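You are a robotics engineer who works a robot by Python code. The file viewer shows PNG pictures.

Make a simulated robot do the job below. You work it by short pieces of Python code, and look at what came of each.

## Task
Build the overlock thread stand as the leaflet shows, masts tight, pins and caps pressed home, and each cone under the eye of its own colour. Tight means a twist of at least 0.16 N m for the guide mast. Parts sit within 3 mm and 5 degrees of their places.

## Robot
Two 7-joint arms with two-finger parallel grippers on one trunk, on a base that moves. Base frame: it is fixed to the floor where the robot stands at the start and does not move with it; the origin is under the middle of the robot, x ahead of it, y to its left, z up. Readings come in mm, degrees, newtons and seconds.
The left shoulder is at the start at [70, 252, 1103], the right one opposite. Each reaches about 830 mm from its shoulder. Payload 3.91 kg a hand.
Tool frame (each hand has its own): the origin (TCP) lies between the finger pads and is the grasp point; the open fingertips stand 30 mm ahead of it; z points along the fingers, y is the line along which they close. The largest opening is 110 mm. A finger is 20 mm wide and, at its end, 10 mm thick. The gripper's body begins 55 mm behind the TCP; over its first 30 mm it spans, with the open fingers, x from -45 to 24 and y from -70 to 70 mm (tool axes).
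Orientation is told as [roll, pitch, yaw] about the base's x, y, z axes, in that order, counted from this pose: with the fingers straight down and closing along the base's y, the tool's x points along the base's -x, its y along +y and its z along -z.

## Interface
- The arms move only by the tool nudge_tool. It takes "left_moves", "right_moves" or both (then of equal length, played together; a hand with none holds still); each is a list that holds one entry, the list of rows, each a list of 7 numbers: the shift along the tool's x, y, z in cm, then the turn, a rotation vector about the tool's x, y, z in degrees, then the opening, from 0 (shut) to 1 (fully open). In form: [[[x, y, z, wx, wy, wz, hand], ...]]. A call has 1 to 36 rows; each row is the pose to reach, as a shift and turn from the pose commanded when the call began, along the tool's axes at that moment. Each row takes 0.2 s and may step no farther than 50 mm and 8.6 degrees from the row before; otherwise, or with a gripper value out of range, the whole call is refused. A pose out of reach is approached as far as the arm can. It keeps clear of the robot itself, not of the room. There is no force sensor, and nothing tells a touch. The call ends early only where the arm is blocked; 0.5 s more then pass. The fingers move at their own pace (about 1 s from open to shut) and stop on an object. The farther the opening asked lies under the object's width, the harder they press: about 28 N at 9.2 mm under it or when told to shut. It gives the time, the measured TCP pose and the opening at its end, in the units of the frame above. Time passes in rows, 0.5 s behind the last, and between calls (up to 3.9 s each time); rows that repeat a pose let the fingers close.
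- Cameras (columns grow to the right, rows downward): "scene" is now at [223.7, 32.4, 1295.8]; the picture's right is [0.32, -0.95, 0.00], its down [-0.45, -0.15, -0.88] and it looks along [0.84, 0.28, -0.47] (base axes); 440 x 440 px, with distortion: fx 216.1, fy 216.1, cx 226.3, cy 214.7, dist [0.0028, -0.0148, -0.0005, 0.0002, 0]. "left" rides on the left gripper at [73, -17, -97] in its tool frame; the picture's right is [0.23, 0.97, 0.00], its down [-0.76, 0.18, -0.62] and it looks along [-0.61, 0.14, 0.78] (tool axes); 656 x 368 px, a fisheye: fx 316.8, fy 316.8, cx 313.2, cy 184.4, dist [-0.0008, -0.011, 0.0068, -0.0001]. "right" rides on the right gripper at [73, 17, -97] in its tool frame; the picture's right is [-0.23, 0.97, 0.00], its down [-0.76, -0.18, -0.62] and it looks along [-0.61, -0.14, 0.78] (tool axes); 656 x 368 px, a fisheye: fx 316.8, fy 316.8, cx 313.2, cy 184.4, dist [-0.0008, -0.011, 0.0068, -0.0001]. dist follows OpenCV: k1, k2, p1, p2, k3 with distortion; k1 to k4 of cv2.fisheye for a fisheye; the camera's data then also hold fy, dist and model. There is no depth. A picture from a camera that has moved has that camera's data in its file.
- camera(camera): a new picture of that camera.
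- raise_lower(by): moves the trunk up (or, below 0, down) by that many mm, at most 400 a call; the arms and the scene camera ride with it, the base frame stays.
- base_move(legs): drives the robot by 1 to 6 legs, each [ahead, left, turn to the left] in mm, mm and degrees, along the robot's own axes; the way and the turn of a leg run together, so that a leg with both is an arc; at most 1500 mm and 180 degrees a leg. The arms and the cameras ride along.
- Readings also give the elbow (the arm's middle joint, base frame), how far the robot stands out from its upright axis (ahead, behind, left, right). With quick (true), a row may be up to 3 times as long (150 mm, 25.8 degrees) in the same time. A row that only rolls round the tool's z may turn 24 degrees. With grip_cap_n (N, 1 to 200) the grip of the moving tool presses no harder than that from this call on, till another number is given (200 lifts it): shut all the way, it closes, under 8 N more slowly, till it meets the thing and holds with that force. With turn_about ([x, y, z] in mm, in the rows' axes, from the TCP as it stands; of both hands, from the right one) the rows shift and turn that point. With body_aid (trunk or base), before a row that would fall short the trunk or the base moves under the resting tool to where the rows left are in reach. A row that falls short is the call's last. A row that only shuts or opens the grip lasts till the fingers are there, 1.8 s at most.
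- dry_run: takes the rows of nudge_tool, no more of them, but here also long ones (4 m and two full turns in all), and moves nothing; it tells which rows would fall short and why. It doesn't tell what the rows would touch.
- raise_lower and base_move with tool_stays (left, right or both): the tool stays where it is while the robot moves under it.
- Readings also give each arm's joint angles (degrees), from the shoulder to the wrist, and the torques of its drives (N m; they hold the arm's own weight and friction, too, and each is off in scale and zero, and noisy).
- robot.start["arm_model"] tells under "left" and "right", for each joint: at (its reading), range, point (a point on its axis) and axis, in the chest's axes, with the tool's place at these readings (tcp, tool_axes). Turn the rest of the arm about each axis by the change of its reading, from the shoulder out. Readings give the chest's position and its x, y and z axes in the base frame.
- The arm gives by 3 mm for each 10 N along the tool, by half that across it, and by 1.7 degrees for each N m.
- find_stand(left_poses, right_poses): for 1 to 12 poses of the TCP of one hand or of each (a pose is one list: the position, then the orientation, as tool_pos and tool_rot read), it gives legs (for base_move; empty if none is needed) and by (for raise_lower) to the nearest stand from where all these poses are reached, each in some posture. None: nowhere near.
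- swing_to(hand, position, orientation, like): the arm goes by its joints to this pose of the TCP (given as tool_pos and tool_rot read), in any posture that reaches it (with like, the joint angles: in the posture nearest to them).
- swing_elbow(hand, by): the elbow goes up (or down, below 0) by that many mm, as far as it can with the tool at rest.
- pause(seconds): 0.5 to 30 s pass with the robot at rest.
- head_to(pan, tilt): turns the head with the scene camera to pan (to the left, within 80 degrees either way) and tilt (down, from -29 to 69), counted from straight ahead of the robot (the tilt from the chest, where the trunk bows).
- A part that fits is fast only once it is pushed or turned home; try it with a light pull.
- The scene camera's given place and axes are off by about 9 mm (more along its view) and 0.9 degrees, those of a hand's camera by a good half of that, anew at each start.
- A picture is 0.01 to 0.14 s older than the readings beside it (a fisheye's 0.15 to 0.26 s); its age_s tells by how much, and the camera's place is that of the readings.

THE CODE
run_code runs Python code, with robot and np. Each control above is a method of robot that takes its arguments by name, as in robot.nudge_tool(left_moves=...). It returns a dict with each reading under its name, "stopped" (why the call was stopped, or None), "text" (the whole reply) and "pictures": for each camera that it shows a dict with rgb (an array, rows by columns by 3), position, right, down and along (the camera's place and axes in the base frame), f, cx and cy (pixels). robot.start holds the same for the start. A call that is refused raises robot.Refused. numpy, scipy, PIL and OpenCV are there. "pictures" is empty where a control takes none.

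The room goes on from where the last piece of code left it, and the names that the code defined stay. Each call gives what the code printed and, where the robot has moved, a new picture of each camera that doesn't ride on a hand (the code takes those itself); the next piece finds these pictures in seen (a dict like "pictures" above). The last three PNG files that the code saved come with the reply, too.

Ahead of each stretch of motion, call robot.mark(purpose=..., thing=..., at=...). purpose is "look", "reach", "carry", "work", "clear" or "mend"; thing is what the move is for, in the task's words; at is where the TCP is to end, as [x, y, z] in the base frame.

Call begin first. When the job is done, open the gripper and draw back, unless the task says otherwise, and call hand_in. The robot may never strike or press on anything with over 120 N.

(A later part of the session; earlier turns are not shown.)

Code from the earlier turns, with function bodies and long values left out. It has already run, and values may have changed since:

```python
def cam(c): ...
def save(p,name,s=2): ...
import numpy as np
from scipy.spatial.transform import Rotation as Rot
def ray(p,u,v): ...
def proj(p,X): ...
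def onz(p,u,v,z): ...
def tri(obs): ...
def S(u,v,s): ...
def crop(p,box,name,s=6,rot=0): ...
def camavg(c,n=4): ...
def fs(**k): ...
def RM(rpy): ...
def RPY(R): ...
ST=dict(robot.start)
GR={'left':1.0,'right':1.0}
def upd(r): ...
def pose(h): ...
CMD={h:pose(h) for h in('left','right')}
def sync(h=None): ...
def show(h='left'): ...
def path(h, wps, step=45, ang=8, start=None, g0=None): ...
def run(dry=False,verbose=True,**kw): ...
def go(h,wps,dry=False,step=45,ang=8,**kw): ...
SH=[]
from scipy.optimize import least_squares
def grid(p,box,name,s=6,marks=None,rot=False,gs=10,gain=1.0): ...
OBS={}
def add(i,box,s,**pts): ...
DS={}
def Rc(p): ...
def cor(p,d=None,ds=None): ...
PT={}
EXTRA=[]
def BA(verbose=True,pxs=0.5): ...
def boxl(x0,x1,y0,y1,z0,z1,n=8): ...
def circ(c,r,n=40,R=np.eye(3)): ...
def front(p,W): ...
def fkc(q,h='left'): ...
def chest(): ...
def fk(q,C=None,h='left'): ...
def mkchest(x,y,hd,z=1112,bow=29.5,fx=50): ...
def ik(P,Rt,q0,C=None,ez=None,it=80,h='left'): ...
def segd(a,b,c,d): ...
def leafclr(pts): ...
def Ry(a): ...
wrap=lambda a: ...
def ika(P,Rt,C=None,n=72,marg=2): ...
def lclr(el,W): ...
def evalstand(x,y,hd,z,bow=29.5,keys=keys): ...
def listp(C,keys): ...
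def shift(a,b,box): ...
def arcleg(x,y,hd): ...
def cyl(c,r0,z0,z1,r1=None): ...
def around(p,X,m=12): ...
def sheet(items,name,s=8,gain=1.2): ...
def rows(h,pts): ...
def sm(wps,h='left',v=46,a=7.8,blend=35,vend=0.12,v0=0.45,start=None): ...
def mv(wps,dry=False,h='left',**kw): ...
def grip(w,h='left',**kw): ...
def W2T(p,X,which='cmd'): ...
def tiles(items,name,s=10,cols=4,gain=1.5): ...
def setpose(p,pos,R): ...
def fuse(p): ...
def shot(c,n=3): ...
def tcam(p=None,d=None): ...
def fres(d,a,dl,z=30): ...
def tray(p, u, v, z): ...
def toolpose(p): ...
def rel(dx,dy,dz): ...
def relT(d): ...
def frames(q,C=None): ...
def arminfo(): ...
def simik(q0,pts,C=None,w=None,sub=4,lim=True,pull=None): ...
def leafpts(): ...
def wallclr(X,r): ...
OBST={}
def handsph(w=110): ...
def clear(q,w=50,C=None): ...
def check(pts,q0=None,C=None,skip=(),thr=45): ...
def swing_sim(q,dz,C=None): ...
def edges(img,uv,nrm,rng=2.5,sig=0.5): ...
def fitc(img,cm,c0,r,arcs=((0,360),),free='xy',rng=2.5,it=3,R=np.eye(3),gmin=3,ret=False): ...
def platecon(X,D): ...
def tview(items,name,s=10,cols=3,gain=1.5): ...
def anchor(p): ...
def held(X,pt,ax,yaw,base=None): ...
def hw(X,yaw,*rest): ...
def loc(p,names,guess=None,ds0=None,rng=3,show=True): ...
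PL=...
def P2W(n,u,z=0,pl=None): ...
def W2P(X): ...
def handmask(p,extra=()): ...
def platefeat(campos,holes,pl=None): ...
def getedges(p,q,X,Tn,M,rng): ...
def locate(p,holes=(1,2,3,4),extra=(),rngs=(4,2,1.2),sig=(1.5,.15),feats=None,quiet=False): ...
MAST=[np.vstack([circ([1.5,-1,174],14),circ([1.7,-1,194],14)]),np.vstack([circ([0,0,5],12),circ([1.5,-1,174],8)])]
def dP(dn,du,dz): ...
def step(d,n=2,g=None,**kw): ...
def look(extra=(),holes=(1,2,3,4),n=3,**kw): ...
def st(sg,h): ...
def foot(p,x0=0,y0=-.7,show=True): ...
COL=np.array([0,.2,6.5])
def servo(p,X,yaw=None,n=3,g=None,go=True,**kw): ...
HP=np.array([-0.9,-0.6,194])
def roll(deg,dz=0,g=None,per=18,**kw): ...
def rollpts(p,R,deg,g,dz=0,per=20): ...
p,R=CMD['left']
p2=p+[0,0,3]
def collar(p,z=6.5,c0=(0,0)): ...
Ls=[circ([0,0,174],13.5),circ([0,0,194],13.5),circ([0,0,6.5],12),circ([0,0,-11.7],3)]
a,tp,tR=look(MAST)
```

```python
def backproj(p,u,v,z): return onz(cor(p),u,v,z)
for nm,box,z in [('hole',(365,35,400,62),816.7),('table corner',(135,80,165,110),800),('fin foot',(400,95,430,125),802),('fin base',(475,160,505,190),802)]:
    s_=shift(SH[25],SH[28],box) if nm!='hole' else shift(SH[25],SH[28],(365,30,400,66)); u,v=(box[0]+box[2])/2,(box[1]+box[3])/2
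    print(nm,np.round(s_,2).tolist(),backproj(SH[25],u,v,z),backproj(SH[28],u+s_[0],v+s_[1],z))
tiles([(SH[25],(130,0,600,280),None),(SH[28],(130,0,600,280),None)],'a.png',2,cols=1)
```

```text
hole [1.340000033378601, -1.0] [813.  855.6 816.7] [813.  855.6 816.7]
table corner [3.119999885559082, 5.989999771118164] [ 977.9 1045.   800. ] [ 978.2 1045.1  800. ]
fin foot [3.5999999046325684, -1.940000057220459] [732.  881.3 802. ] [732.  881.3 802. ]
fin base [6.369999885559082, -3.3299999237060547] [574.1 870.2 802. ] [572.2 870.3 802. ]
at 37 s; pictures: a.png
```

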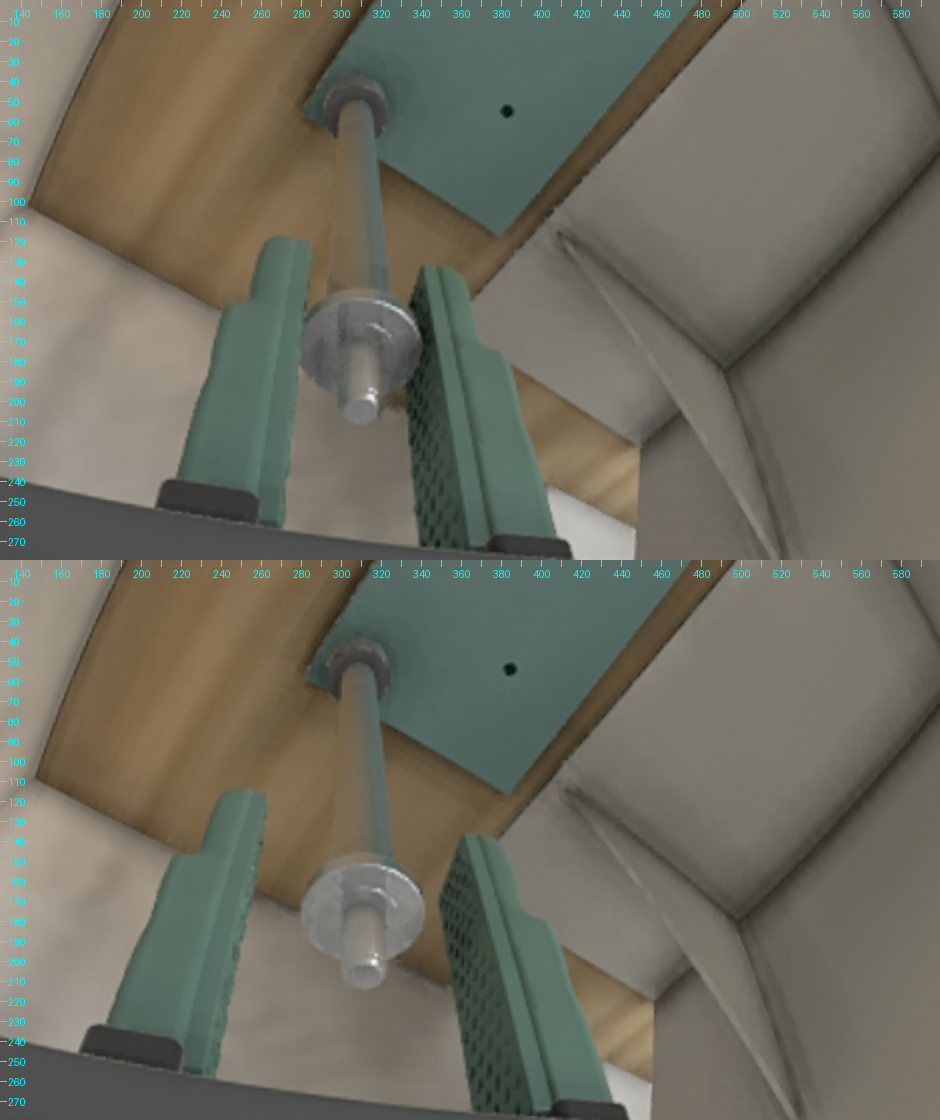

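```python
def settle(pts): return list(pts)+[pts[-1]]
p,R=CMD['left']; print(p,RPY(R)); R=RM([0,0,115]); p=p+[0.2,0,0]
run(left=[(p,R,34/110),(p,R,0)],verbose=False,grip_cap_n=18); grip(0,verbose=False)
run(left=settle(rollpts(p,R,245,0,dz=-2.5,per=18)))
a,tp,tR=look(MAST); print(foot(a,0),collar(a))
```

```text
[ 867.7  900.4 1015.8] [  0.    0.5 115. ]
left t 42.2 pos [ 866.1  898.3 1015.2] rot [   0.    -0.3 -129.8] w 23.6 | meas-cmd [-1.8 -2.1  1.9] [-0.2  0.2  0.2] | stopped None
   q [62.6, 104.3, -34.8, 56.4, 100.8, -95.8, -130.9] elbow [563.1, 862.8, 1169.0] tau [3.08, 17.5, 5.18, -3.01, -0.68, 0.45, -0.01]
  locate 29 n 43 inl 39 med 0.18 [0.27, 1.34, 0.17, 0.18, 0.02, 0.95]
  held pt (plate) [ 61.3 154.7   5. ] tcp-cmd [-0.6  0.2  2.4] rpy [-0.14, -0.09, -128.88]
  foot top [0.49, 0.07] bottom [0.94, 0.08]
[  0.7   0.1 194. ] [-1.   0.3  5.5 12. ]
at 42 s; pictures: scene
```

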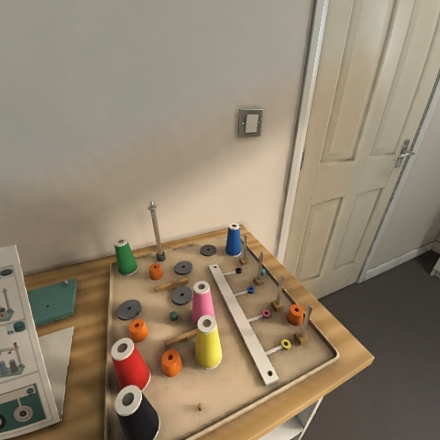

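```python
def stroke(p,yaw0=115,deg=245,dz=-2.0,cap=18,pic=True):
    R=RM([0,0,yaw0]); c,cR=CMD['left']
    run(left=[(p,cR,0),(p,cR,40/110)]+rollpts(p,cR,-deg,40,per=22)+[(p,R,34/110)],verbose=False)
    if pic:
        a,tp,tR=look(MAST); cl=collar(a); print('  open: collar',cl,'plate',W2P(tp+tR@cl[:3]))
    run(left=[(p,R,0)],verbose=False,grip_cap_n=cap)
    run(left=settle(rollpts(p,R,deg,0,dz=dz,per=18)))
p0=np.array([867.9,900.6,1015.3])
stroke(p0)
a,tp,tR=look(MAST); cl=collar(a); print(foot(a,0),cl,W2P(tp+tR@cl[:3]))
```

```text
locate 30 n 96 inl 95 med 0.08 [-0.57, 1.51, -0.19, 0.04, 0.05, -0.01]
  held pt (plate) [ 62.3 158.6   4.1] tcp-cmd [-0.7  2.7 -0.5] rpy [0.25, -0.15, 115.58]
  open: collar [ 0.7  1.6  4.5 12. ] plate [ 61.8 156.2 193.6]
left t 50.7 pos [ 866.1  898.7 1015. ] rot [  -0.2   -0.3 -130.1] w 23.3 | meas-cmd [-1.8 -1.9  1.7] [-0.1  0.3 -0.1] | stopped None
   q [63.2, 103.7, -34.7, 56.3, 99.7, -96.2, -131.1] elbow [560.6, 863.1, 1167.7] tau [2.77, 17.14, 5.85, -3.19, -0.79, 0.9, -0.05]
  locate 31 n 44 inl 44 med 0.07 [0.3, 2.79, -0.41, 0.16, -0.02, 0.36]
  held pt (plate) [ 61.2 156.4   4.1] tcp-cmd [-0.5  1.3  1.5] rpy [-0.29, -0.05, -129.77]
  foot top [0.33, 0.86] bottom [0.31, 0.95]
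[  0.3   1.  194. ] [-0.3  0.2  5.  12. ] [ 62.9 155.6 193.1]
at 51 s; pictures: scene
```

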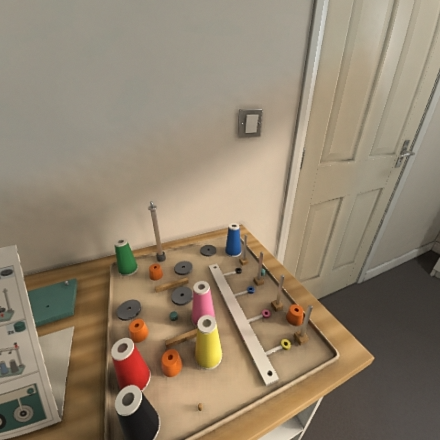

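```python
p0=np.array([867.4,899.2,1014.6])
for k in range(2):
    stroke(p0,dz=-1.8); p0[2]-=0.7
    if ST['left_joint torques'][6]<-0.13: break
a,tp,tR=look(MAST); cl=collar(a); print(foot(a,0),cl,W2P(tp+tR@cl[:3]))
```

```text
locate 32 n 96 inl 96 med 0.07 [-0.21, 1.84, -0.74, 0.09, 0.01, 0.07]
  held pt (plate) [ 61.3 156.6   3.5] tcp-cmd [-0.9  2.2 -0.5] rpy [0.31, -0.12, 115.21]
  open: collar [-0.6  0.3  4.7 12. ] plate [ 61.7 156.1 192.7]
left t 59.1 pos [ 865.2  898.6 1013.8] rot [   0.     0.3 -129.8] w 23.4 | meas-cmd [-2.2 -0.6  1. ] [ 0.2 -0.2  0.2] | stopped None
   q [64.0, 104.4, -36.1, 57.2, 100.4, -95.4, -130.6] elbow [557.9, 864.9, 1168.2] tau [3.24, 16.26, 5.8, -2.46, 0.0, -0.06, -0.01]
  locate 33 n 96 inl 96 med 0.07 [-0.06, 1.52, -1.01, 0.06, -0.01, 0.34]
  held pt (plate) [ 61.5 157.1   2.7] tcp-cmd [-0.9  1.8 -0.5] rpy [0.15, -0.35, 115.52]
  open: collar [-1.   0.1  4.9 12. ] plate [ 61.7 156.1 191.9]
left t 67.3 pos [ 864.3  900.4 1012.7] rot [   0.     0.3 -130. ] w 23.3 | meas-cmd [-3.1  1.2  0.6] [ 0.2 -0.2  0. ] | stopped None
   q [65.0, 103.9, -37.1, 57.4, 99.8, -95.3, -130.5] elbow [558.2, 867.1, 1171.6] tau [3.03, 14.68, 5.08, -0.95, 0.38, -0.38, -0.02]
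  locate 34 n 31 inl 27 med 0.19 [5.15, 1.96, 8.01, 0.0, -0.02, -0.01]
  held pt (plate) [ 66.1 156.7  10.3] tcp-cmd [3.3 3.4 8.8] rpy [0.03, 0.27, -130.01]
  foot top [-0.74, 0.16] bottom [-1.05, 0.17]
[ -0.9   0.2 194. ] [-2.5  0.4  6.3 12. ] [ 65.  154.3 198. ]
at 67 s; pictures: scene
```

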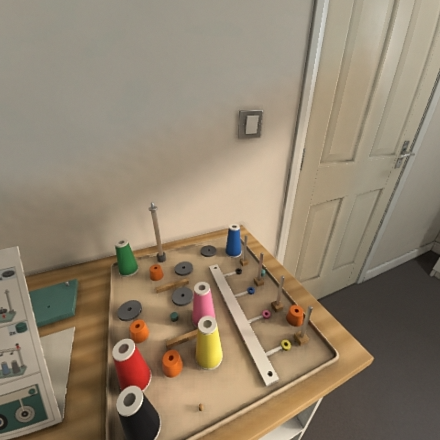

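```python
def plateov(p,ds=None):
    q=cor(p,ds=ds); c=[(PL['nf'],-PL['ue']),(PL['nb'],-PL['ue']),(PL['nb'],PL['ue']),(PL['nf'],PL['ue']),(PL['nf'],-PL['ue'])]
    Ls=[np.linspace(P2W(*a_),P2W(*b_),30) for a_,b_ in zip(c[:-1],c[1:])]+[circ(P2W(0,u),3.05,16) for u in(120,40,-40,-120)]+[circ(P2W(PL['sn'],u,12),4,16) for u in(PL['su'],-PL['su'])]
    return [proj(q,x) for x in Ls]
tiles([(SH[31],(150,0,480,280),plateov(SH[31],np.zeros(6))),(SH[34],(150,0,480,280),plateov(SH[34],np.zeros(6)))],'a.png',3,cols=2)
```

```text
at 67 s; pictures: a.png
```

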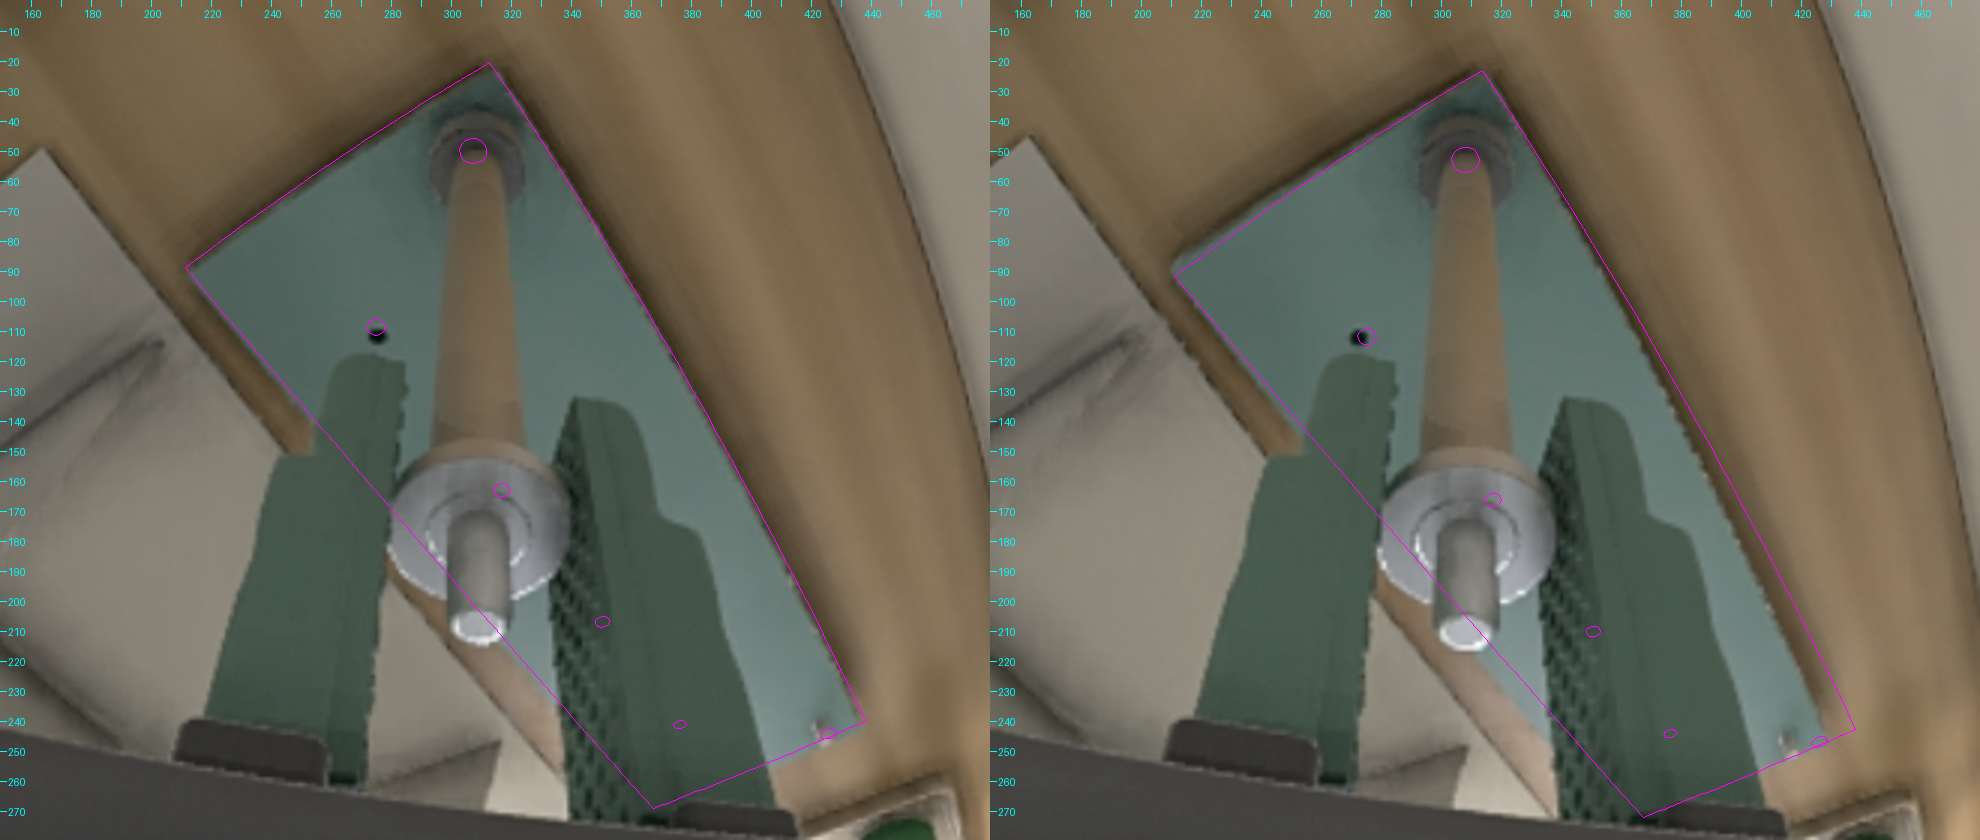

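```python
def refit_plate(p,extra=(),holes=(1,2,3,4),pivot=None,angs=np.arange(-8,8.1,.5),ds=None,keep=True):
    """find the plate's new pose with the shot's own pose taken as right (ds)"""
    ds=np.zeros(6) if ds is None else np.array(ds,float); q=cor(p,ds=ds); M=handmask(p,extra); base=dict(PL)
    pv=P2W(*(pivot or (0,0)))
    def mk(x):
        pl=dict(base); Rz=Rot.from_euler('z',x[2],degrees=True).as_matrix(); pl['o']=pv+Rz@(base['o']-pv)+[x[0],x[1],0]; pl['ang']=base['ang']+x[2]; return pl
    best=None
    for a_ in angs:
        x=np.array([0,0,a_],float)
        for rg in(3,1.5):
            X,Tn=platefeat(q['position'],holes,mk(x)); E,n,ok=getedges(p,q,X,Tn,M,rg)
            if ok.sum()<8: break
            s=least_squares(lambda y:np.concatenate([((proj(q,platefeat(q['position'],holes,mk(y))[0][ok])-E[ok])*n[ok]).sum(1)/.6,y[:2]/5]),x,loss='cauchy'); x=s.x
        else:
            sc=(np.abs(s.fun[:-2])<.7).sum()
            if best is None or sc>best[0]: best=(sc,x,ok.sum())
    print('  plate moved',np.round(best[1],2).tolist(),'inl',best[0],'of',best[2])
    if keep: PL.update(mk(best[1]))
    return best[1]
DS.pop(34); refit_plate(SH[34],MAST,pivot=(62.2,156.2),ds=[0.2,1.8,0,0.12,0,0.1],angs=np.arange(-4,1,1.))
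p,R=CMD['left']
rz=lambda d:R@Rot.from_euler('z',d,degrees=True).as_matrix()
run(left=[(p+[0,0,-2.5],R,0),(p+[0,0,-2.5],rz(4),0),(p+[0,0,-2.5],rz(10),0)])
a=shot('left',3); refit_plate(a,MAST,pivot=(62.2,156.2),ds=[0.2,1.8,0,0.12,0,0.1],angs=np.arange(-11,5,1.),keep=False)
tiles([(SH[34],(100,0,500,290),plateov(SH[34],[0.2,1.8,0,0.12,0,0.1])),(a,(100,0,500,290),plateov(a,[0.2,1.8,0,0.12,0,0.1]))],'a.png',2,cols=2)
```

```text
plate moved [-0.61, 0.85, -2.24] inl 36 of 40
left t 68.2 pos [ 864.3  900.2 1012.5] rot [   0.     0.3 -139.8] w 23.3 | meas-cmd [-3.1  1.   2.9] [ 0.2 -0.2  0.2] | stopped None
   q [65.5, 103.7, -37.3, 57.4, 99.4, -95.4, -140.2] elbow [560.0, 866.5, 1166.5] tau [2.12, 13.26, 3.67, -0.76, 0.48, -0.5, -0.06]
  plate moved [0.74, 2.47, -0.08] inl 32 of 32
at 68 s; pictures: scene, a.png
```

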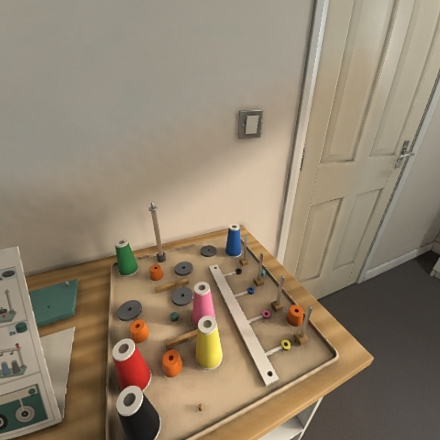

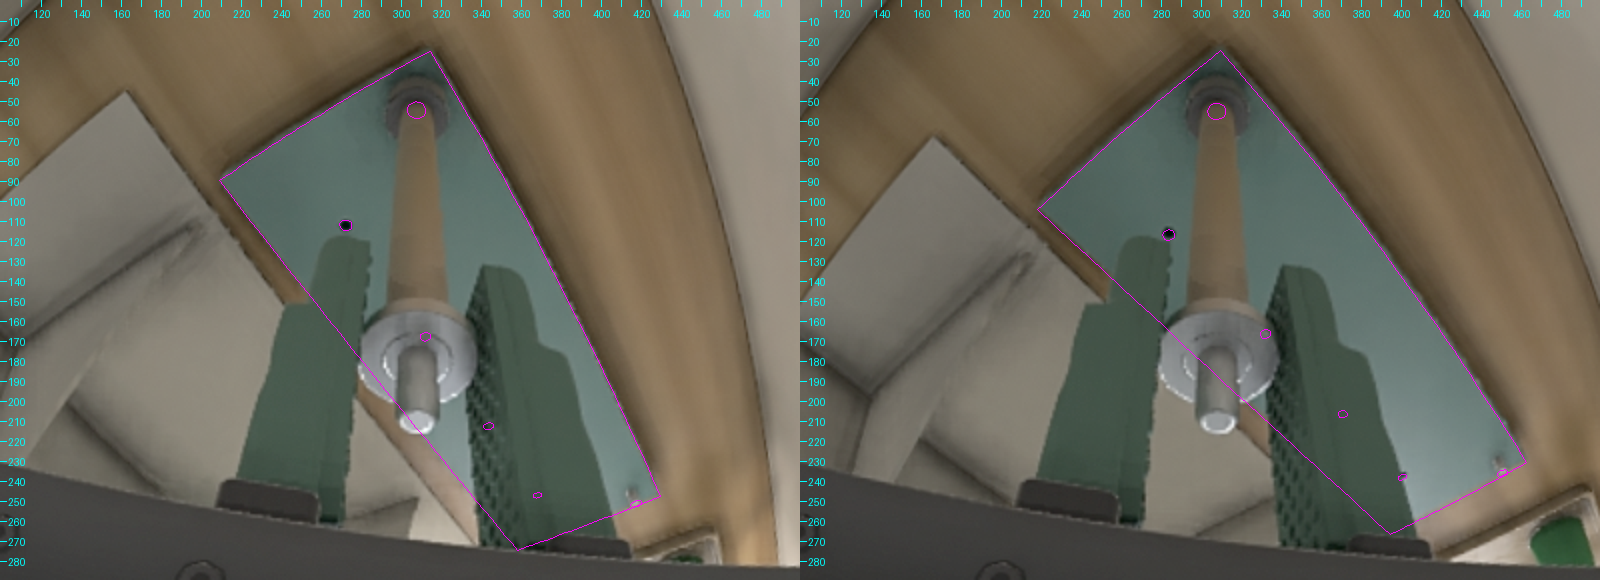

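```python
def stroke(p,yaw0=115,deg=245,dz=-2.0,cap=18,zc=5.0,pivot=(62.2,156.2),hold=False):
    R=RM([0,0,yaw0]); c,cR=CMD['left']; back=wrap(yaw0-RPY(cR)[2]); back=back+360 if back<-1 else back
    run(left=[(p,cR,0),(p,cR,40/110)]+rollpts(p,cR,-back,40,per=22)+[(p,R,34/110)],verbose=False)
    a=shot('left',3); refit_plate(a,MAST,pivot=pivot,ds=[-.1,1.6,-.7,.07,0,.15],angs=np.arange(-3,2.1,1.))
    tp,tR=locate(a,extra=MAST); cl=collar(a); print('  open: collar',cl,'plate',W2P(tp+tR@cl[:3]),'tcp-cmd',tp-p)
    p=p+R@np.array([cl[0],cl[1]-0.2,np.clip(cl[2]-zc,-1.5,1.5)])
    run(left=[(p,R,30/110),(p,R,0)],verbose=False,grip_cap_n=cap); run(left=[(p,R,0)],verbose=False)
    pts=rollpts(p,R,deg,0,dz=dz,per=18); run(left=pts)
    return p
p0=stroke(np.array([867.2,899.8,1013.4]),dz=-1.8); print(p0)
a=shot('left',3); print(collar(a)); tiles([(a,(100,0,500,290),plateov(a,[0.2,1.8,0,0.12,0,0.1]))],'a.png',2)
```

```text
plate moved [0.19, 0.05, 2.37] inl 96 of 96
  locate 36 n 96 inl 96 med 0.08 [-0.05, 1.29, -0.53, 0.1, -0.01, 0.09]
  open: collar [-0.5 -0.2  6.4 12. ] plate [ 61.4 155.9 190.2] tcp-cmd [-1.8  2.1 -0.2]
left t 76.9 pos [ 866.2  900.1 1010.4] rot [   0.     0.2 -129.6] w 23.7 | meas-cmd [-1.1 -0.3  0.2] [ 0.2 -0.1  0.4] | stopped None
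   q [64.5, 104.0, -36.8, 57.1, 100.0, -95.2, -130.4] elbow [560.3, 864.4, 1165.5] tau [2.54, 15.77, 5.52, -1.53, -0.19, -0.23, -0.17]
[ 867.3  900.4 1012. ]
[-2.5  0.4  5.3 12. ]
at 77 s; pictures: scene, a.png
```

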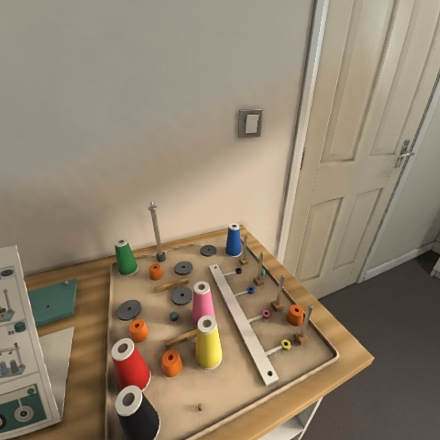

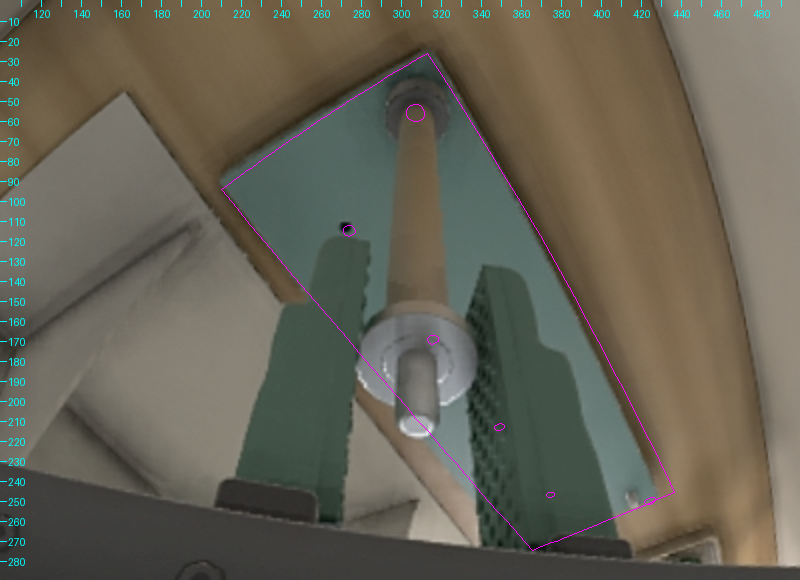

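```python
p,R=CMD['left']; rz=lambda d:R@Rot.from_euler('z',d,degrees=True).as_matrix()
run(left=[(p+[0,0,-1.5],R,0)],grip_cap_n=200)
run(left=[(p+[0,0,-2],rz(4),0),(p+[0,0,-2],rz(8),0),(p+[0,0,-2],rz(13),0)])
```

```text
left t 77.4 pos [ 866.2  900.1 1010.4] rot [   0.     0.2 -129.6] w 23.3 | meas-cmd [-1.1 -0.3  1.7] [ 0.2 -0.1  0.4] | stopped None
   q [64.5, 104.0, -36.8, 57.2, 100.1, -95.2, -130.4] elbow [560.3, 864.4, 1165.5] tau [2.08, 14.68, 4.66, -1.36, -0.09, -0.26, -0.1]
left t 78.4 pos [ 866.   899.8 1010.2] rot [   0.1    0.  -142.2] w 23.3 | meas-cmd [-1.3 -0.6  2. ] [-0.1 -0.1  0.8] | stopped None
   q [65.2, 103.7, -37.0, 57.0, 99.7, -95.5, -143.0] elbow [564.0, 865.4, 1166.6] tau [1.54, 14.78, 3.68, -1.33, -0.24, -0.36, -0.34]
at 78 s; pictures: scene
```

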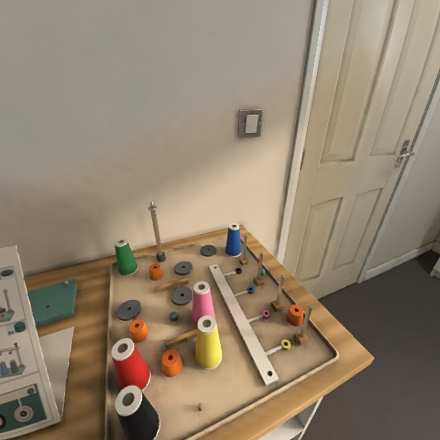

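```python
print(PL)
def setobs_masts(which='LR'):
    for k,sg in(('L',1),('R',-1)):
        if k in which: X=P2W(PL['sn'],sg*PL['su']); OBST['mast'+k]=(X[0],X[1],1024,11)
setobs_masts()
def best(P_,yaw,C,w=70):
    sol,d=ika(P_,RM([0,0,yaw]),C,n=72); o={}
    for q,el in sol:
        br='A' if (q[5]<0 and q[4]>0) else ('B' if q[5]<0 else 'C')
        if q[1]<60: continue
        c=clear(q,w,C)['leaf_arm']
        if br not in o or c>o[br][0]: o[br]=(round(c),q.round().astype(int).tolist())
    return int(d),o
for st in [(150,455,-40,1112,29.5),(150,455,-65,1112,29.5),(150,455,-40,1250,10),(150,455,-65,1250,10),(150,455,-65,1200,20),(150,560,-65,1250,10)]:
    C=mkchest(*st); print(st)
    for u in(120,40,-120): print('  ',u,best(P2W(0,u,47),80,C))
```

```text
{'o': array([819.2, 741.4, 816.7]), 'ang': np.float64(5.5279416435513165), 'nf': np.float64(-39.989971166317446), 'nb': 80, 'ue': 175, 'sn': 62.2, 'su': 156.2, 'hs': 80.0}
(150, 455, -40, 1112, 29.5)
   120 (514, {'A': (19, [16, 125, -57, 84, 159, -42, 64]), 'C': (26, [-6, 133, -59, 84, 17, 42, -142]), 'B': (25, [-10, 135, -60, 84, -156, -43, 34])})
   40 (487, {'A': (26, [9, 130, -46, 92, 156, -38, 76]), 'C': (33, [-6, 139, -50, 92, 9, 36, -128]), 'B': (32, [-13, 143, -53, 92, -155, -39, 40])})
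   -120 (469, {'A': (37, [-7, 141, -25, 97, 159, -35, 94]), 'C': (38, [-9, 145, -27, 97, -13, 34, -92])})
(150, 455, -65, 1112, 29.5)
   120 (541, {'A': (12, [67, 129, -119, 76, 160, -47, 50]), 'C': (24, [30, 117, -119, 76, 35, 50, -163]), 'B': (24, [30, 117, -119, 76, -145, -50, 17])})
   40 (498, {'A': (26, [55, 130, -106, 89, 160, -39, 60]), 'C': (35, [17, 124, -102, 89, 34, 43, -159]), 'B': (35, [17, 124, -102, 89, -146, -43, 21])})
   -120 (443, {'A': (43, [32, 132, -79, 104, 158, -31, 82]), 'C': (47, [10, 135, -76, 104, 18, 30, -131]), 'B': (47, [5, 136, -76, 104, -153, -32, 42])})
(150, 455, -40, 1250, 10)
   120 (546, {'A': (38, [148, 71, 144, 74, 161, -32, 62]), 'C': (44, [131, 61, 143, 74, 17, 31, -141]), 'B': (44, [-53, 121, -38, 74, -155, -33, 33])})
   40 (520, {'A': (48, [-40, 118, -27, 83, 159, -26, 74]), 'C': (52, [-55, 131, -34, 83, 31, 28, -144]), 'B': (52, [-55, 131, -34, 83, -149, -28, 36])})
   -120 (504, {'A': (59, [-53, 134, -10, 87, 155, -23, 97]), 'C': (59, [-56, 143, -19, 87, 11, 22, -111])})
(150, 455, -65, 1250, 10)
   120 (573, {'A': (26, [78, 118, -144, 65, 153, -39, 53]), 'C': (39, [42, 101, -144, 65, 34, 40, -161]), 'B': (39, [42, 101, -144, 65, -146, -40, 19])})
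   40 (532, {'A': (45, [54, 112, -127, 79, 161, -29, 59]), 'C': (54, [10, 105, -105, 79, 29, 30, -155]), 'B': (54, [10, 105, -105, 79, -151, -30, 25])})
   -120 (480, {'A': (62, [8, 110, -78, 94, 149, -19, 89]), 'C': (65, [148, 63, 122, 94, 39, 21, -148]), 'B': (65, [148, 63, 122, 94, -141, -21, 32])})
(150, 455, -65, 1200, 20)
   120 (557, {'A': (25, [72, 121, -132, 71, 160, -40, 50]), 'C': (36, [35, 108, -128, 71, 32, 42, -161]), 'B': (36, [35, 108, -128, 71, -148, -42, 19])})
   40 (515, {'A': (40, [54, 119, -116, 84, 160, -32, 60]), 'C': (49, [11, 113, -101, 84, 34, 34, -159]), 'B': (49, [11, 113, -101, 84, -146, -34, 21])})
   -120 (462, {'A': (59, [16, 119, -77, 99, 159, -22, 81]), 'C': (62, [-17, 125, -66, 99, 41, 25, -149]), 'B': (62, [-17, 125, -66, 99, -139, -25, 31])})
(150, 560, -65, 1250, 10)
   120 (513, {'A': (47, [46, 112, -120, 85, 161, -25, 61]), 'C': (54, [-23, 107, -81, 85, 52, 32, -169]), 'B': (55, [147, 72, 105, 85, -122, -35, 7])})
   40 (484, {'A': (54, [24, 111, -96, 93, 154, -19, 77]), 'C': (59, [149, 66, 113, 93, 51, 25, -163]), 'B': (59, [149, 66, 113, 93, -129, -25, 17])})
   -120 (465, {'A': (65, [-25, 117, -44, 98, 152, -16, 102]), 'C': (65, [-39, 125, -42, 98, 25, 15, -124]), 'B': (65, [-39, 125, -42, 98, -155, -15, 56])})
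at 78 s; pictures: none, as the robot has not moved
```

```python
OBST.pop('mastR',None)
p,R=CMD['left']
robot.mark(purpose='clear',thing='guide mast',at=[850,720,1085])
pts=[(p+[0,0,2],R,0),(p+[0,0,2],R,50/110)]
GR['left']=50/110
pts+=sm([(p+[0,0,80],-125,50),([850,720,1090],0,50)],start=(p+[0,0,2],R),a=8,blend=15)
check(pts[2:]); 
```

```text
rows 20 err 0.0 q [  40.  110.   -4.   80.  109. -100.   28.] elbow [ 571.  838. 1220.] {'leaf_arm': (59, 0), 'mastL': (11, 0)}
at 78 s; pictures: none, as the robot has not moved
```

```python
run(left=pts); arminfo()
robot.mark(purpose='reach',thing='guide mast',at=[921,332,999])
r=upd(robot.raise_lower(by=100)); sync(); show(); print(ST['chest position'],ST['chest axes'],ST['trunk travel left (down, up)'],ST['stands out'],ST['robot x, y, heading']); arminfo()
```

```text
left t 83.5 pos [ 849.2  720.1 1089.8] rot [0.1 0.2 0.1] w 50.2 | meas-cmd [-0.8  0.1 -0.2] [0.1 0.2 0.1] | stopped None
   q [37.3, 116.6, -10.5, 79.6, 116.2, -93.1, 25.9] elbow [564.3, 828.0, 1253.2] tau [5.7, 16.09, 6.77, -4.08, -0.1, 0.15, 0.08]
   leaflet clearance of axis: forearm 199 upper 233 chest [188.3, 422.4, 1112.7]
left t 85.2 pos [ 848.9  720.  1187.4] rot [0.  0.2 0.1] w 50.2 | meas-cmd [0. 0. 0.] [0. 0. 0.] | stopped None
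   q [12.3, 108.8, 10.4, 74.8, 107.1, -99.2, 28.7] elbow [571.7, 840.6, 1320.3] tau [7.9, 17.11, 6.92, -3.1, -0.16, 0.09, 0.0]
[163.9, 442.9, 1216.5] [[0.7313, -0.6097, -0.3058], [0.6403, 0.7681, -0.0001], [0.2349, -0.1957, 0.9521]] [-466.0, 48.0] [424.0, 280.0, 710.0, 581.0] [150.4, 454.6, -40.1]
   leaflet clearance of axis: forearm 276 upper 287 chest [163.9, 442.9, 1216.5]
at 85 s; pictures: scene
```

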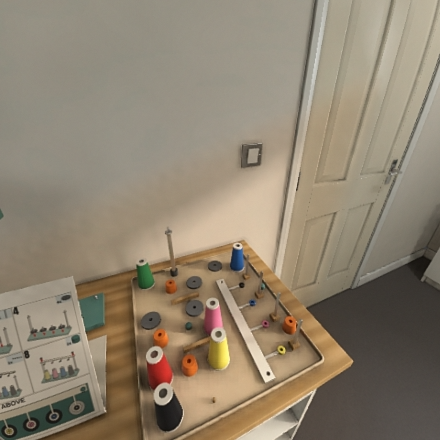

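```python
r=upd(robot.base_move(legs=[[0,0,-33]])); sync(); show(); print(ST['chest position'],ST['stands out'],ST['robot x, y, heading'])
a=shot('left',3); c=shot('scene',3); print(a['id'],c['id'])
grid(a,(0,0,656,300),'a.png',2,[proj(cor(a),PT[n]) for n in PT],gs=20)
print(fk(ST['left_joint angles'])[2][1])
```

```text
left t 87.3 pos [ 881.1  296.3 1189.5] rot [  0.    0.  -32.8] w 50.2 | meas-cmd [0. 0. 0.] [0. 0. 0.] | stopped None
   q [12.3, 109.0, 10.5, 74.6, 107.2, -99.2, 28.6] elbow [708.7, 548.0, 1323.5] tau [8.17, 16.45, 6.97, -2.42, -0.14, 0.16, 0.01]
[154.4, 436.9, 1216.7] [424.0, 280.0, 711.0, 581.0] [147.7, 459.0, -73.0]
38 39
[ 400.8  493.2 1210.6]
at 87 s; pictures: scene, a.png
```

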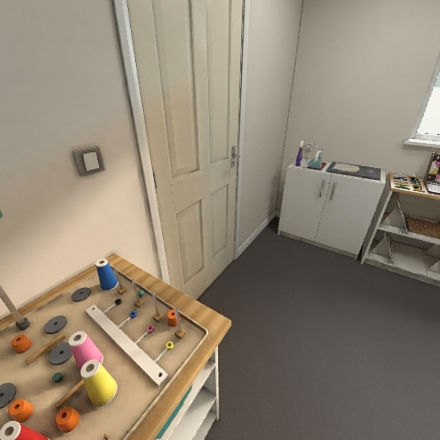

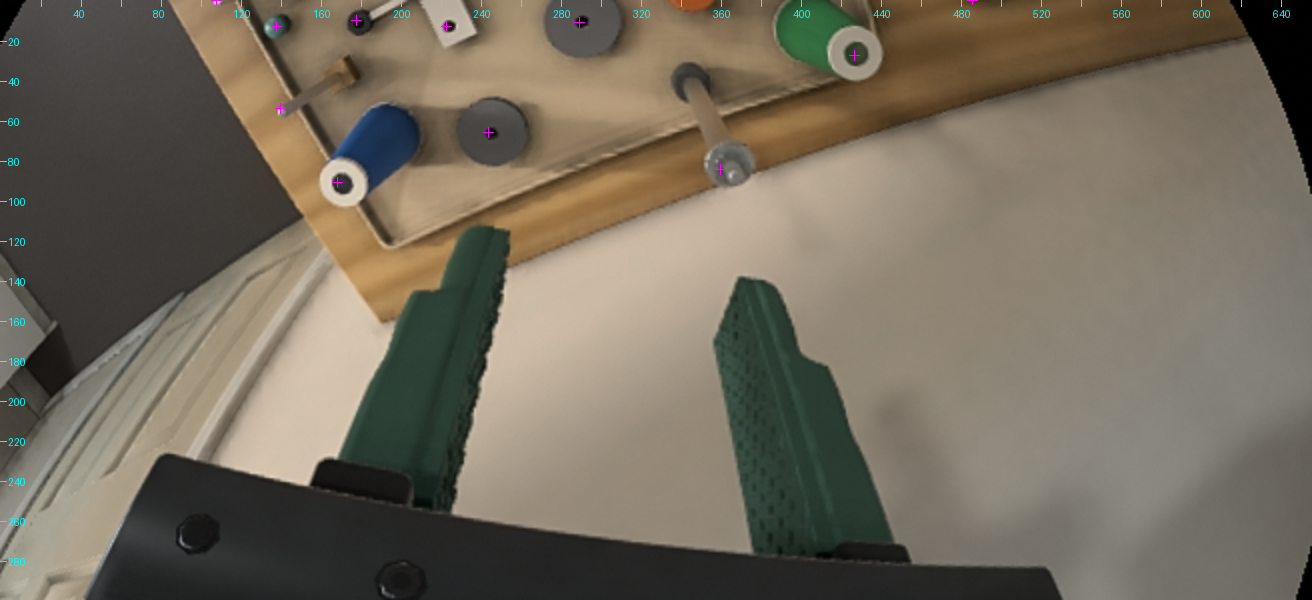

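```python
grid(SH[38],(120,0,450,110),'a.png',5)
```

```text
at 87 s; pictures: a.png
```

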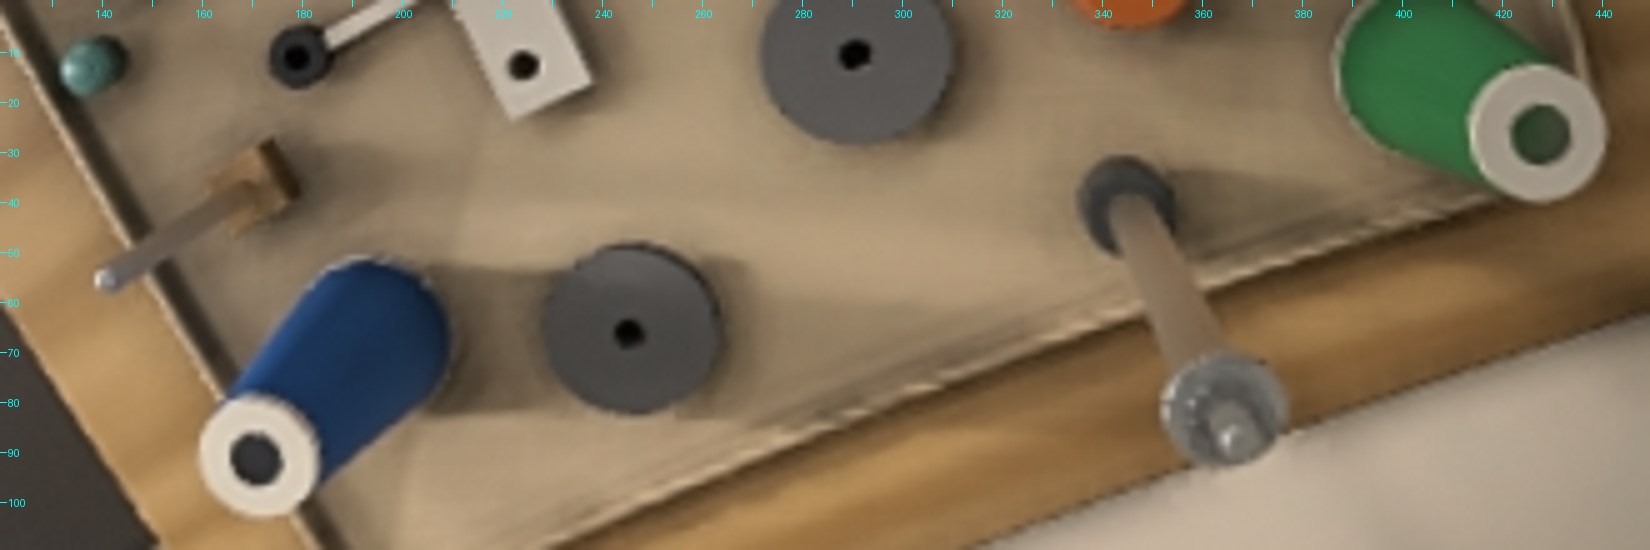

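```python
add(38,(120,0),5,cap2=(87,68),eK=(297,57),bh2=(524,66),d3=(855,54),d4=(628,333),cB=(256,458),cG=(1540,134),m2=(1236,440),p4=(108,278))
for k in [k for k in OBS if k[1] in('sL','sR','pFR')]: OBS.pop(k)
EXTRA[1:]=[]
BA(False)
for n in ['m2','cB','cG','d3','d4','p1','p2','p3','p4','cap1','cap2','bh1','bh2','h1','h4']: print(n,PT[n])
print(np.round(DS[38],2).tolist())
for n in ['cK','cR','cY','cP','cB','cG']: OBST[n]=(PT[n][0],PT[n][1],911,24)
for n in ['p1','p2','p3','p4']: OBST[n]=(PT[n][0],PT[n][1],913,3)
for n in ['HA','HB','HC','HD']: OBST[n]=(PT[n][0],PT[n][1],838,17)
anchor(SH[38]); m=PT['m2']
W=[([m[0],m[1],1065],-20,50),([m[0],m[1],999],-20,50,25)]
check(sm(W));
```

```text
scene [-5.35 17.53  9.55 -0.69  0.24 -0.53] +- [1.22 1.3  1.1  0.15 0.14 0.14]
left [-0.09 -3.    3.39 -0.2   0.71  0.5 ] +- [0.27 0.24 0.25 0.09 0.1  0.07]
right [ 0.34  2.03 -4.91 -0.16 -0.22 -0.35] +- [1.37 1.28 1.58 0.14 0.14 0.12]
m2 [ 926.7  336.  1010.2]
cB [879.8 102.1 909.6]
cG [913.  435.4 909.7]
d3 [857.1 277.2 813.3]
d4 [912.  181.4 813.3]
p1 [546.8  81.4 912.1]
p2 [636.5  84.8 912. ]
p3 [727.4  87.8 912. ]
p4 [816.4  91.7 912. ]
cap1 [698.9 332.9 815.9]
cap2 [753.8  61.8 815.9]
bh1 [510.2 183.2 812.6]
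bh2 [822.  187.1 812.6]
h1 [808.4 859.8 817.3]
h4 [829.3 620.3 817.3]
[-0.34, -0.49, 0.16, -0.05, 0.04, -0.1]
rows 8 err 0.0 q [ 29.  94. -21.  73.  96. -82.  35.] elbow [ 726.  567. 1227.] {'leaf_arm': (92, 7)}
at 87 s; pictures: none, as the robot has not moved
```

```python
robot.mark(purpose='reach',thing='guide mast',at=[m[0],m[1],999])
mv(W,vend=.06)
a=shot('left',3); cl=collar(a,7); ft=foot(a,cl[0],cl[1]); print(a['id'],cl,ft)
Ls=[circ([ft[0],ft[1],174],13.5),circ(ft,13.5),circ(cl[:3],12)]
tview([(a,(250,20,370,230),Ls)],'a.png',6)
```

```text
left t 89.1 pos [927.9 335.3 998.8] rot [  0.1   0.2 -20. ] w 50.2 | meas-cmd [ 1.2 -0.7 -0.2] [ 0.2  0.2 -0. ] | stopped None
   q [28.1, 93.4, -19.7, 73.1, 95.9, -82.3, 34.7] elbow [723.6, 567.7, 1226.9] tau [6.36, 18.4, 7.41, -1.92, -0.09, 0.15, 0.05]
  foot top [-2.26, -0.45] bottom [-1.56, -0.5]
40 [-1.4 -0.6  5.5 12. ] [ -2.   -0.5 194. ]
at 89 s; pictures: scene, a.png
```

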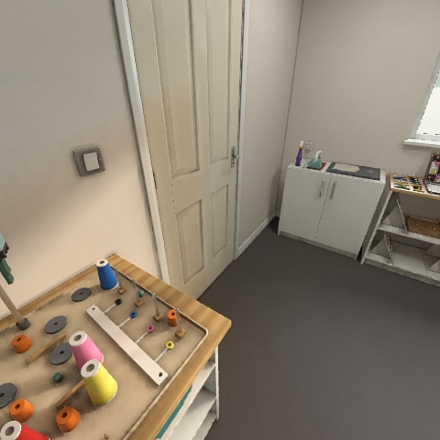

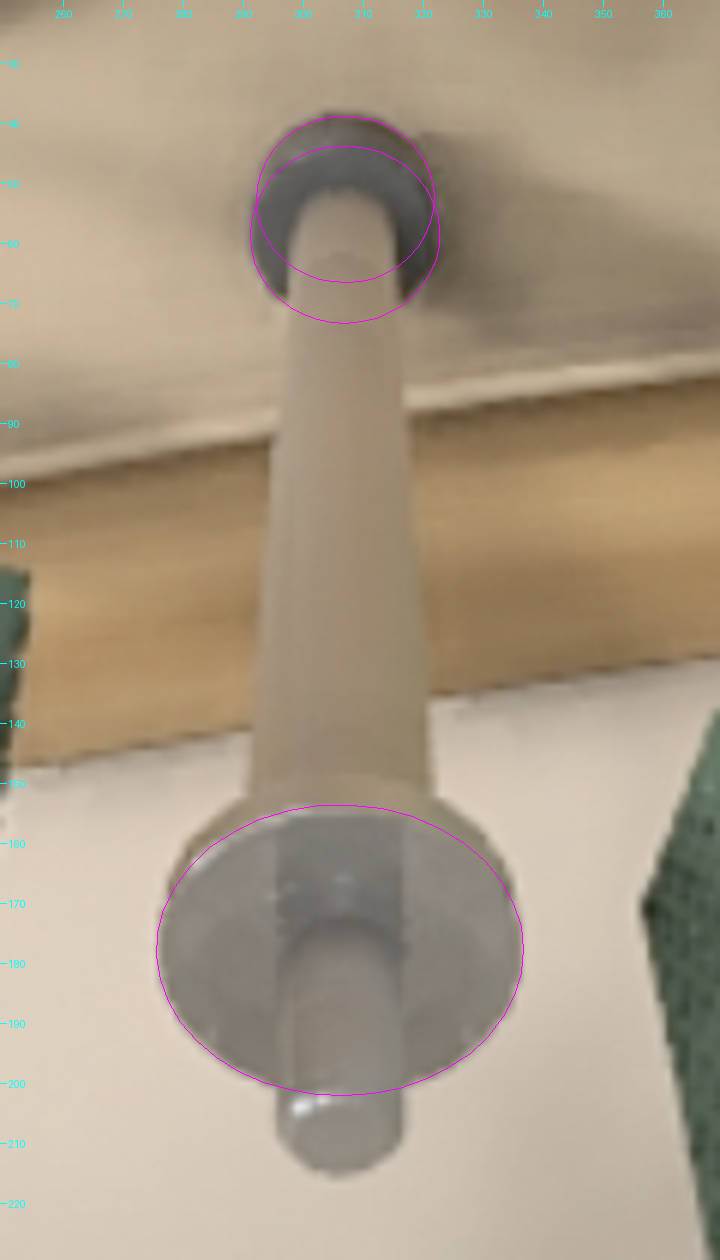

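```python
p1=relT([-1.6,-0.8,0]); R=CMD['left'][1]
run(left=[(p1,R,34/110),(p1,R,0)],verbose=False,grip_cap_n=200); grip(0)
sR=P2W(62.2,-156.2)
W=[(p1+[0,0,130],-15,0,35),([sR[0],sR[1]-60,1129],80,0),([sR[0],sR[1],1075],112,0),([sR[0],sR[1],816.7+194+20],115,0,25)]
pts=sm(W,blend=25,vend=.05); Q=check(pts)
st=pts[-1]; check(rollpts(st[0]+[0,0,-20],st[1],245,0),Q[-1]);
```

```text
left t 90.1 pos [927.9 334.8 999.8] rot [ -0.1   0.  -20. ] w 23.1 | meas-cmd [-0.1  0.1  0.8] [-0.1  0.  -0. ] | stopped None
   q [28.3, 92.4, -18.5, 72.6, 94.6, -83.5, 34.6] elbow [728.3, 566.8, 1223.6] tau [7.2, 19.11, 7.69, -1.66, -0.07, 0.15, 0.01]
rows 23 err 0.0 q [ 63. 128. -83.  87. 120. -64. 142.] elbow [ 632.  696. 1342.] {'leaf_arm': (61, 3), 'wall': (41, 22)}
rows 14 err 0.0 q [ 91. 125. -89.  87. 101. -77. -97.] elbow [ 628.  732. 1262.] {'leaf_arm': (113, 13)}
at 90 s; pictures: scene
```

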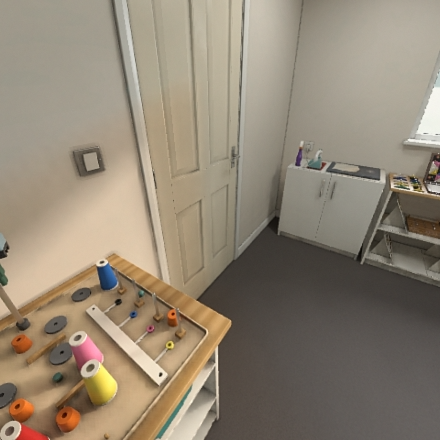

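```python
W=[(p1+[0,0,130],-15,0,35),([sR[0],sR[1]-60,1129],85,0),([sR[0],sR[1],1075],125,0),([sR[0],sR[1],816.7+194+19],130,0,25)]
pts=sm(W,blend=25,vend=.05); Q=check(pts); st=pts[-1]; check(rollpts(st[0]+[0,0,-20],st[1],282,0),Q[-1])
robot.mark(purpose='carry',thing='guide mast',at=[sR[0],sR[1],1016])
run(left=settle(pts))
a=shot('left',4); COL=collar(a,6)[:3]; HP=foot(a,0,0); HA_=HP-COL; print(COL,HP)
MAST=[np.vstack([circ([HP[0],HP[1],174],14.5),circ(HP,14.5)]),np.vstack([circ([0,0,5],12),circ([HP[0],HP[1],174],8)]),np.vstack([circ([0,0,5],12),circ([0,0,-14],5)])]
tp,tR=locate(a,extra=MAST); print(W2P(tp+tR@HP),W2P(tp+tR@COL),tp-CMD['left'][0])
T=tcam(); tiles([(a,(200,0,480,260),plateov(a)+[proj(T,x) for x in(circ([HP[0]*.9,HP[1]*.9,174],13.5),circ(HP,13.5))])],'a.png',5)
```

```text
rows 25 err 0.0 q [ 59. 128. -83.  87. 123. -62. 155.] elbow [ 634.  689. 1350.] {'leaf_arm': (60, 3), 'wall': (25, 23)}
rows 16 err 0.0 q [  92.  125.  -90.   87.  100.  -78. -119.] elbow [ 628.  733. 1259.] {'leaf_arm': (111, 15), 'wall': (23, 15)}
left t 95.6 pos [ 897.1  591.5 1030.1] rot [ -0.2   0.  129.9] w 23.1 | meas-cmd [ 0.9 -0.5  0.4] [ 0.1 -0.2 -0.1] | stopped None
   q [59.4, 127.7, -82.5, 87.0, 122.9, -61.8, 155.6] elbow [632.3, 690.1, 1353.6] tau [-2.2, 13.38, 5.71, -5.22, -0.09, 0.22, 0.01]
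  foot top [-0.12, 0.24] bottom [-0.3, 0.26]
[0.  0.2 5.1] [ -0.2   0.3 194. ]
  locate 41 n 10 inl 10 med 0.06 [0.24, 0.02, -0.12, 0.0, -0.02, 0.0]
[  64.1 -155.7   19.5] [  63.8 -156.1  208.5] [1.8 0.4 0.5]
at 96 s; pictures: scene, a.png
```

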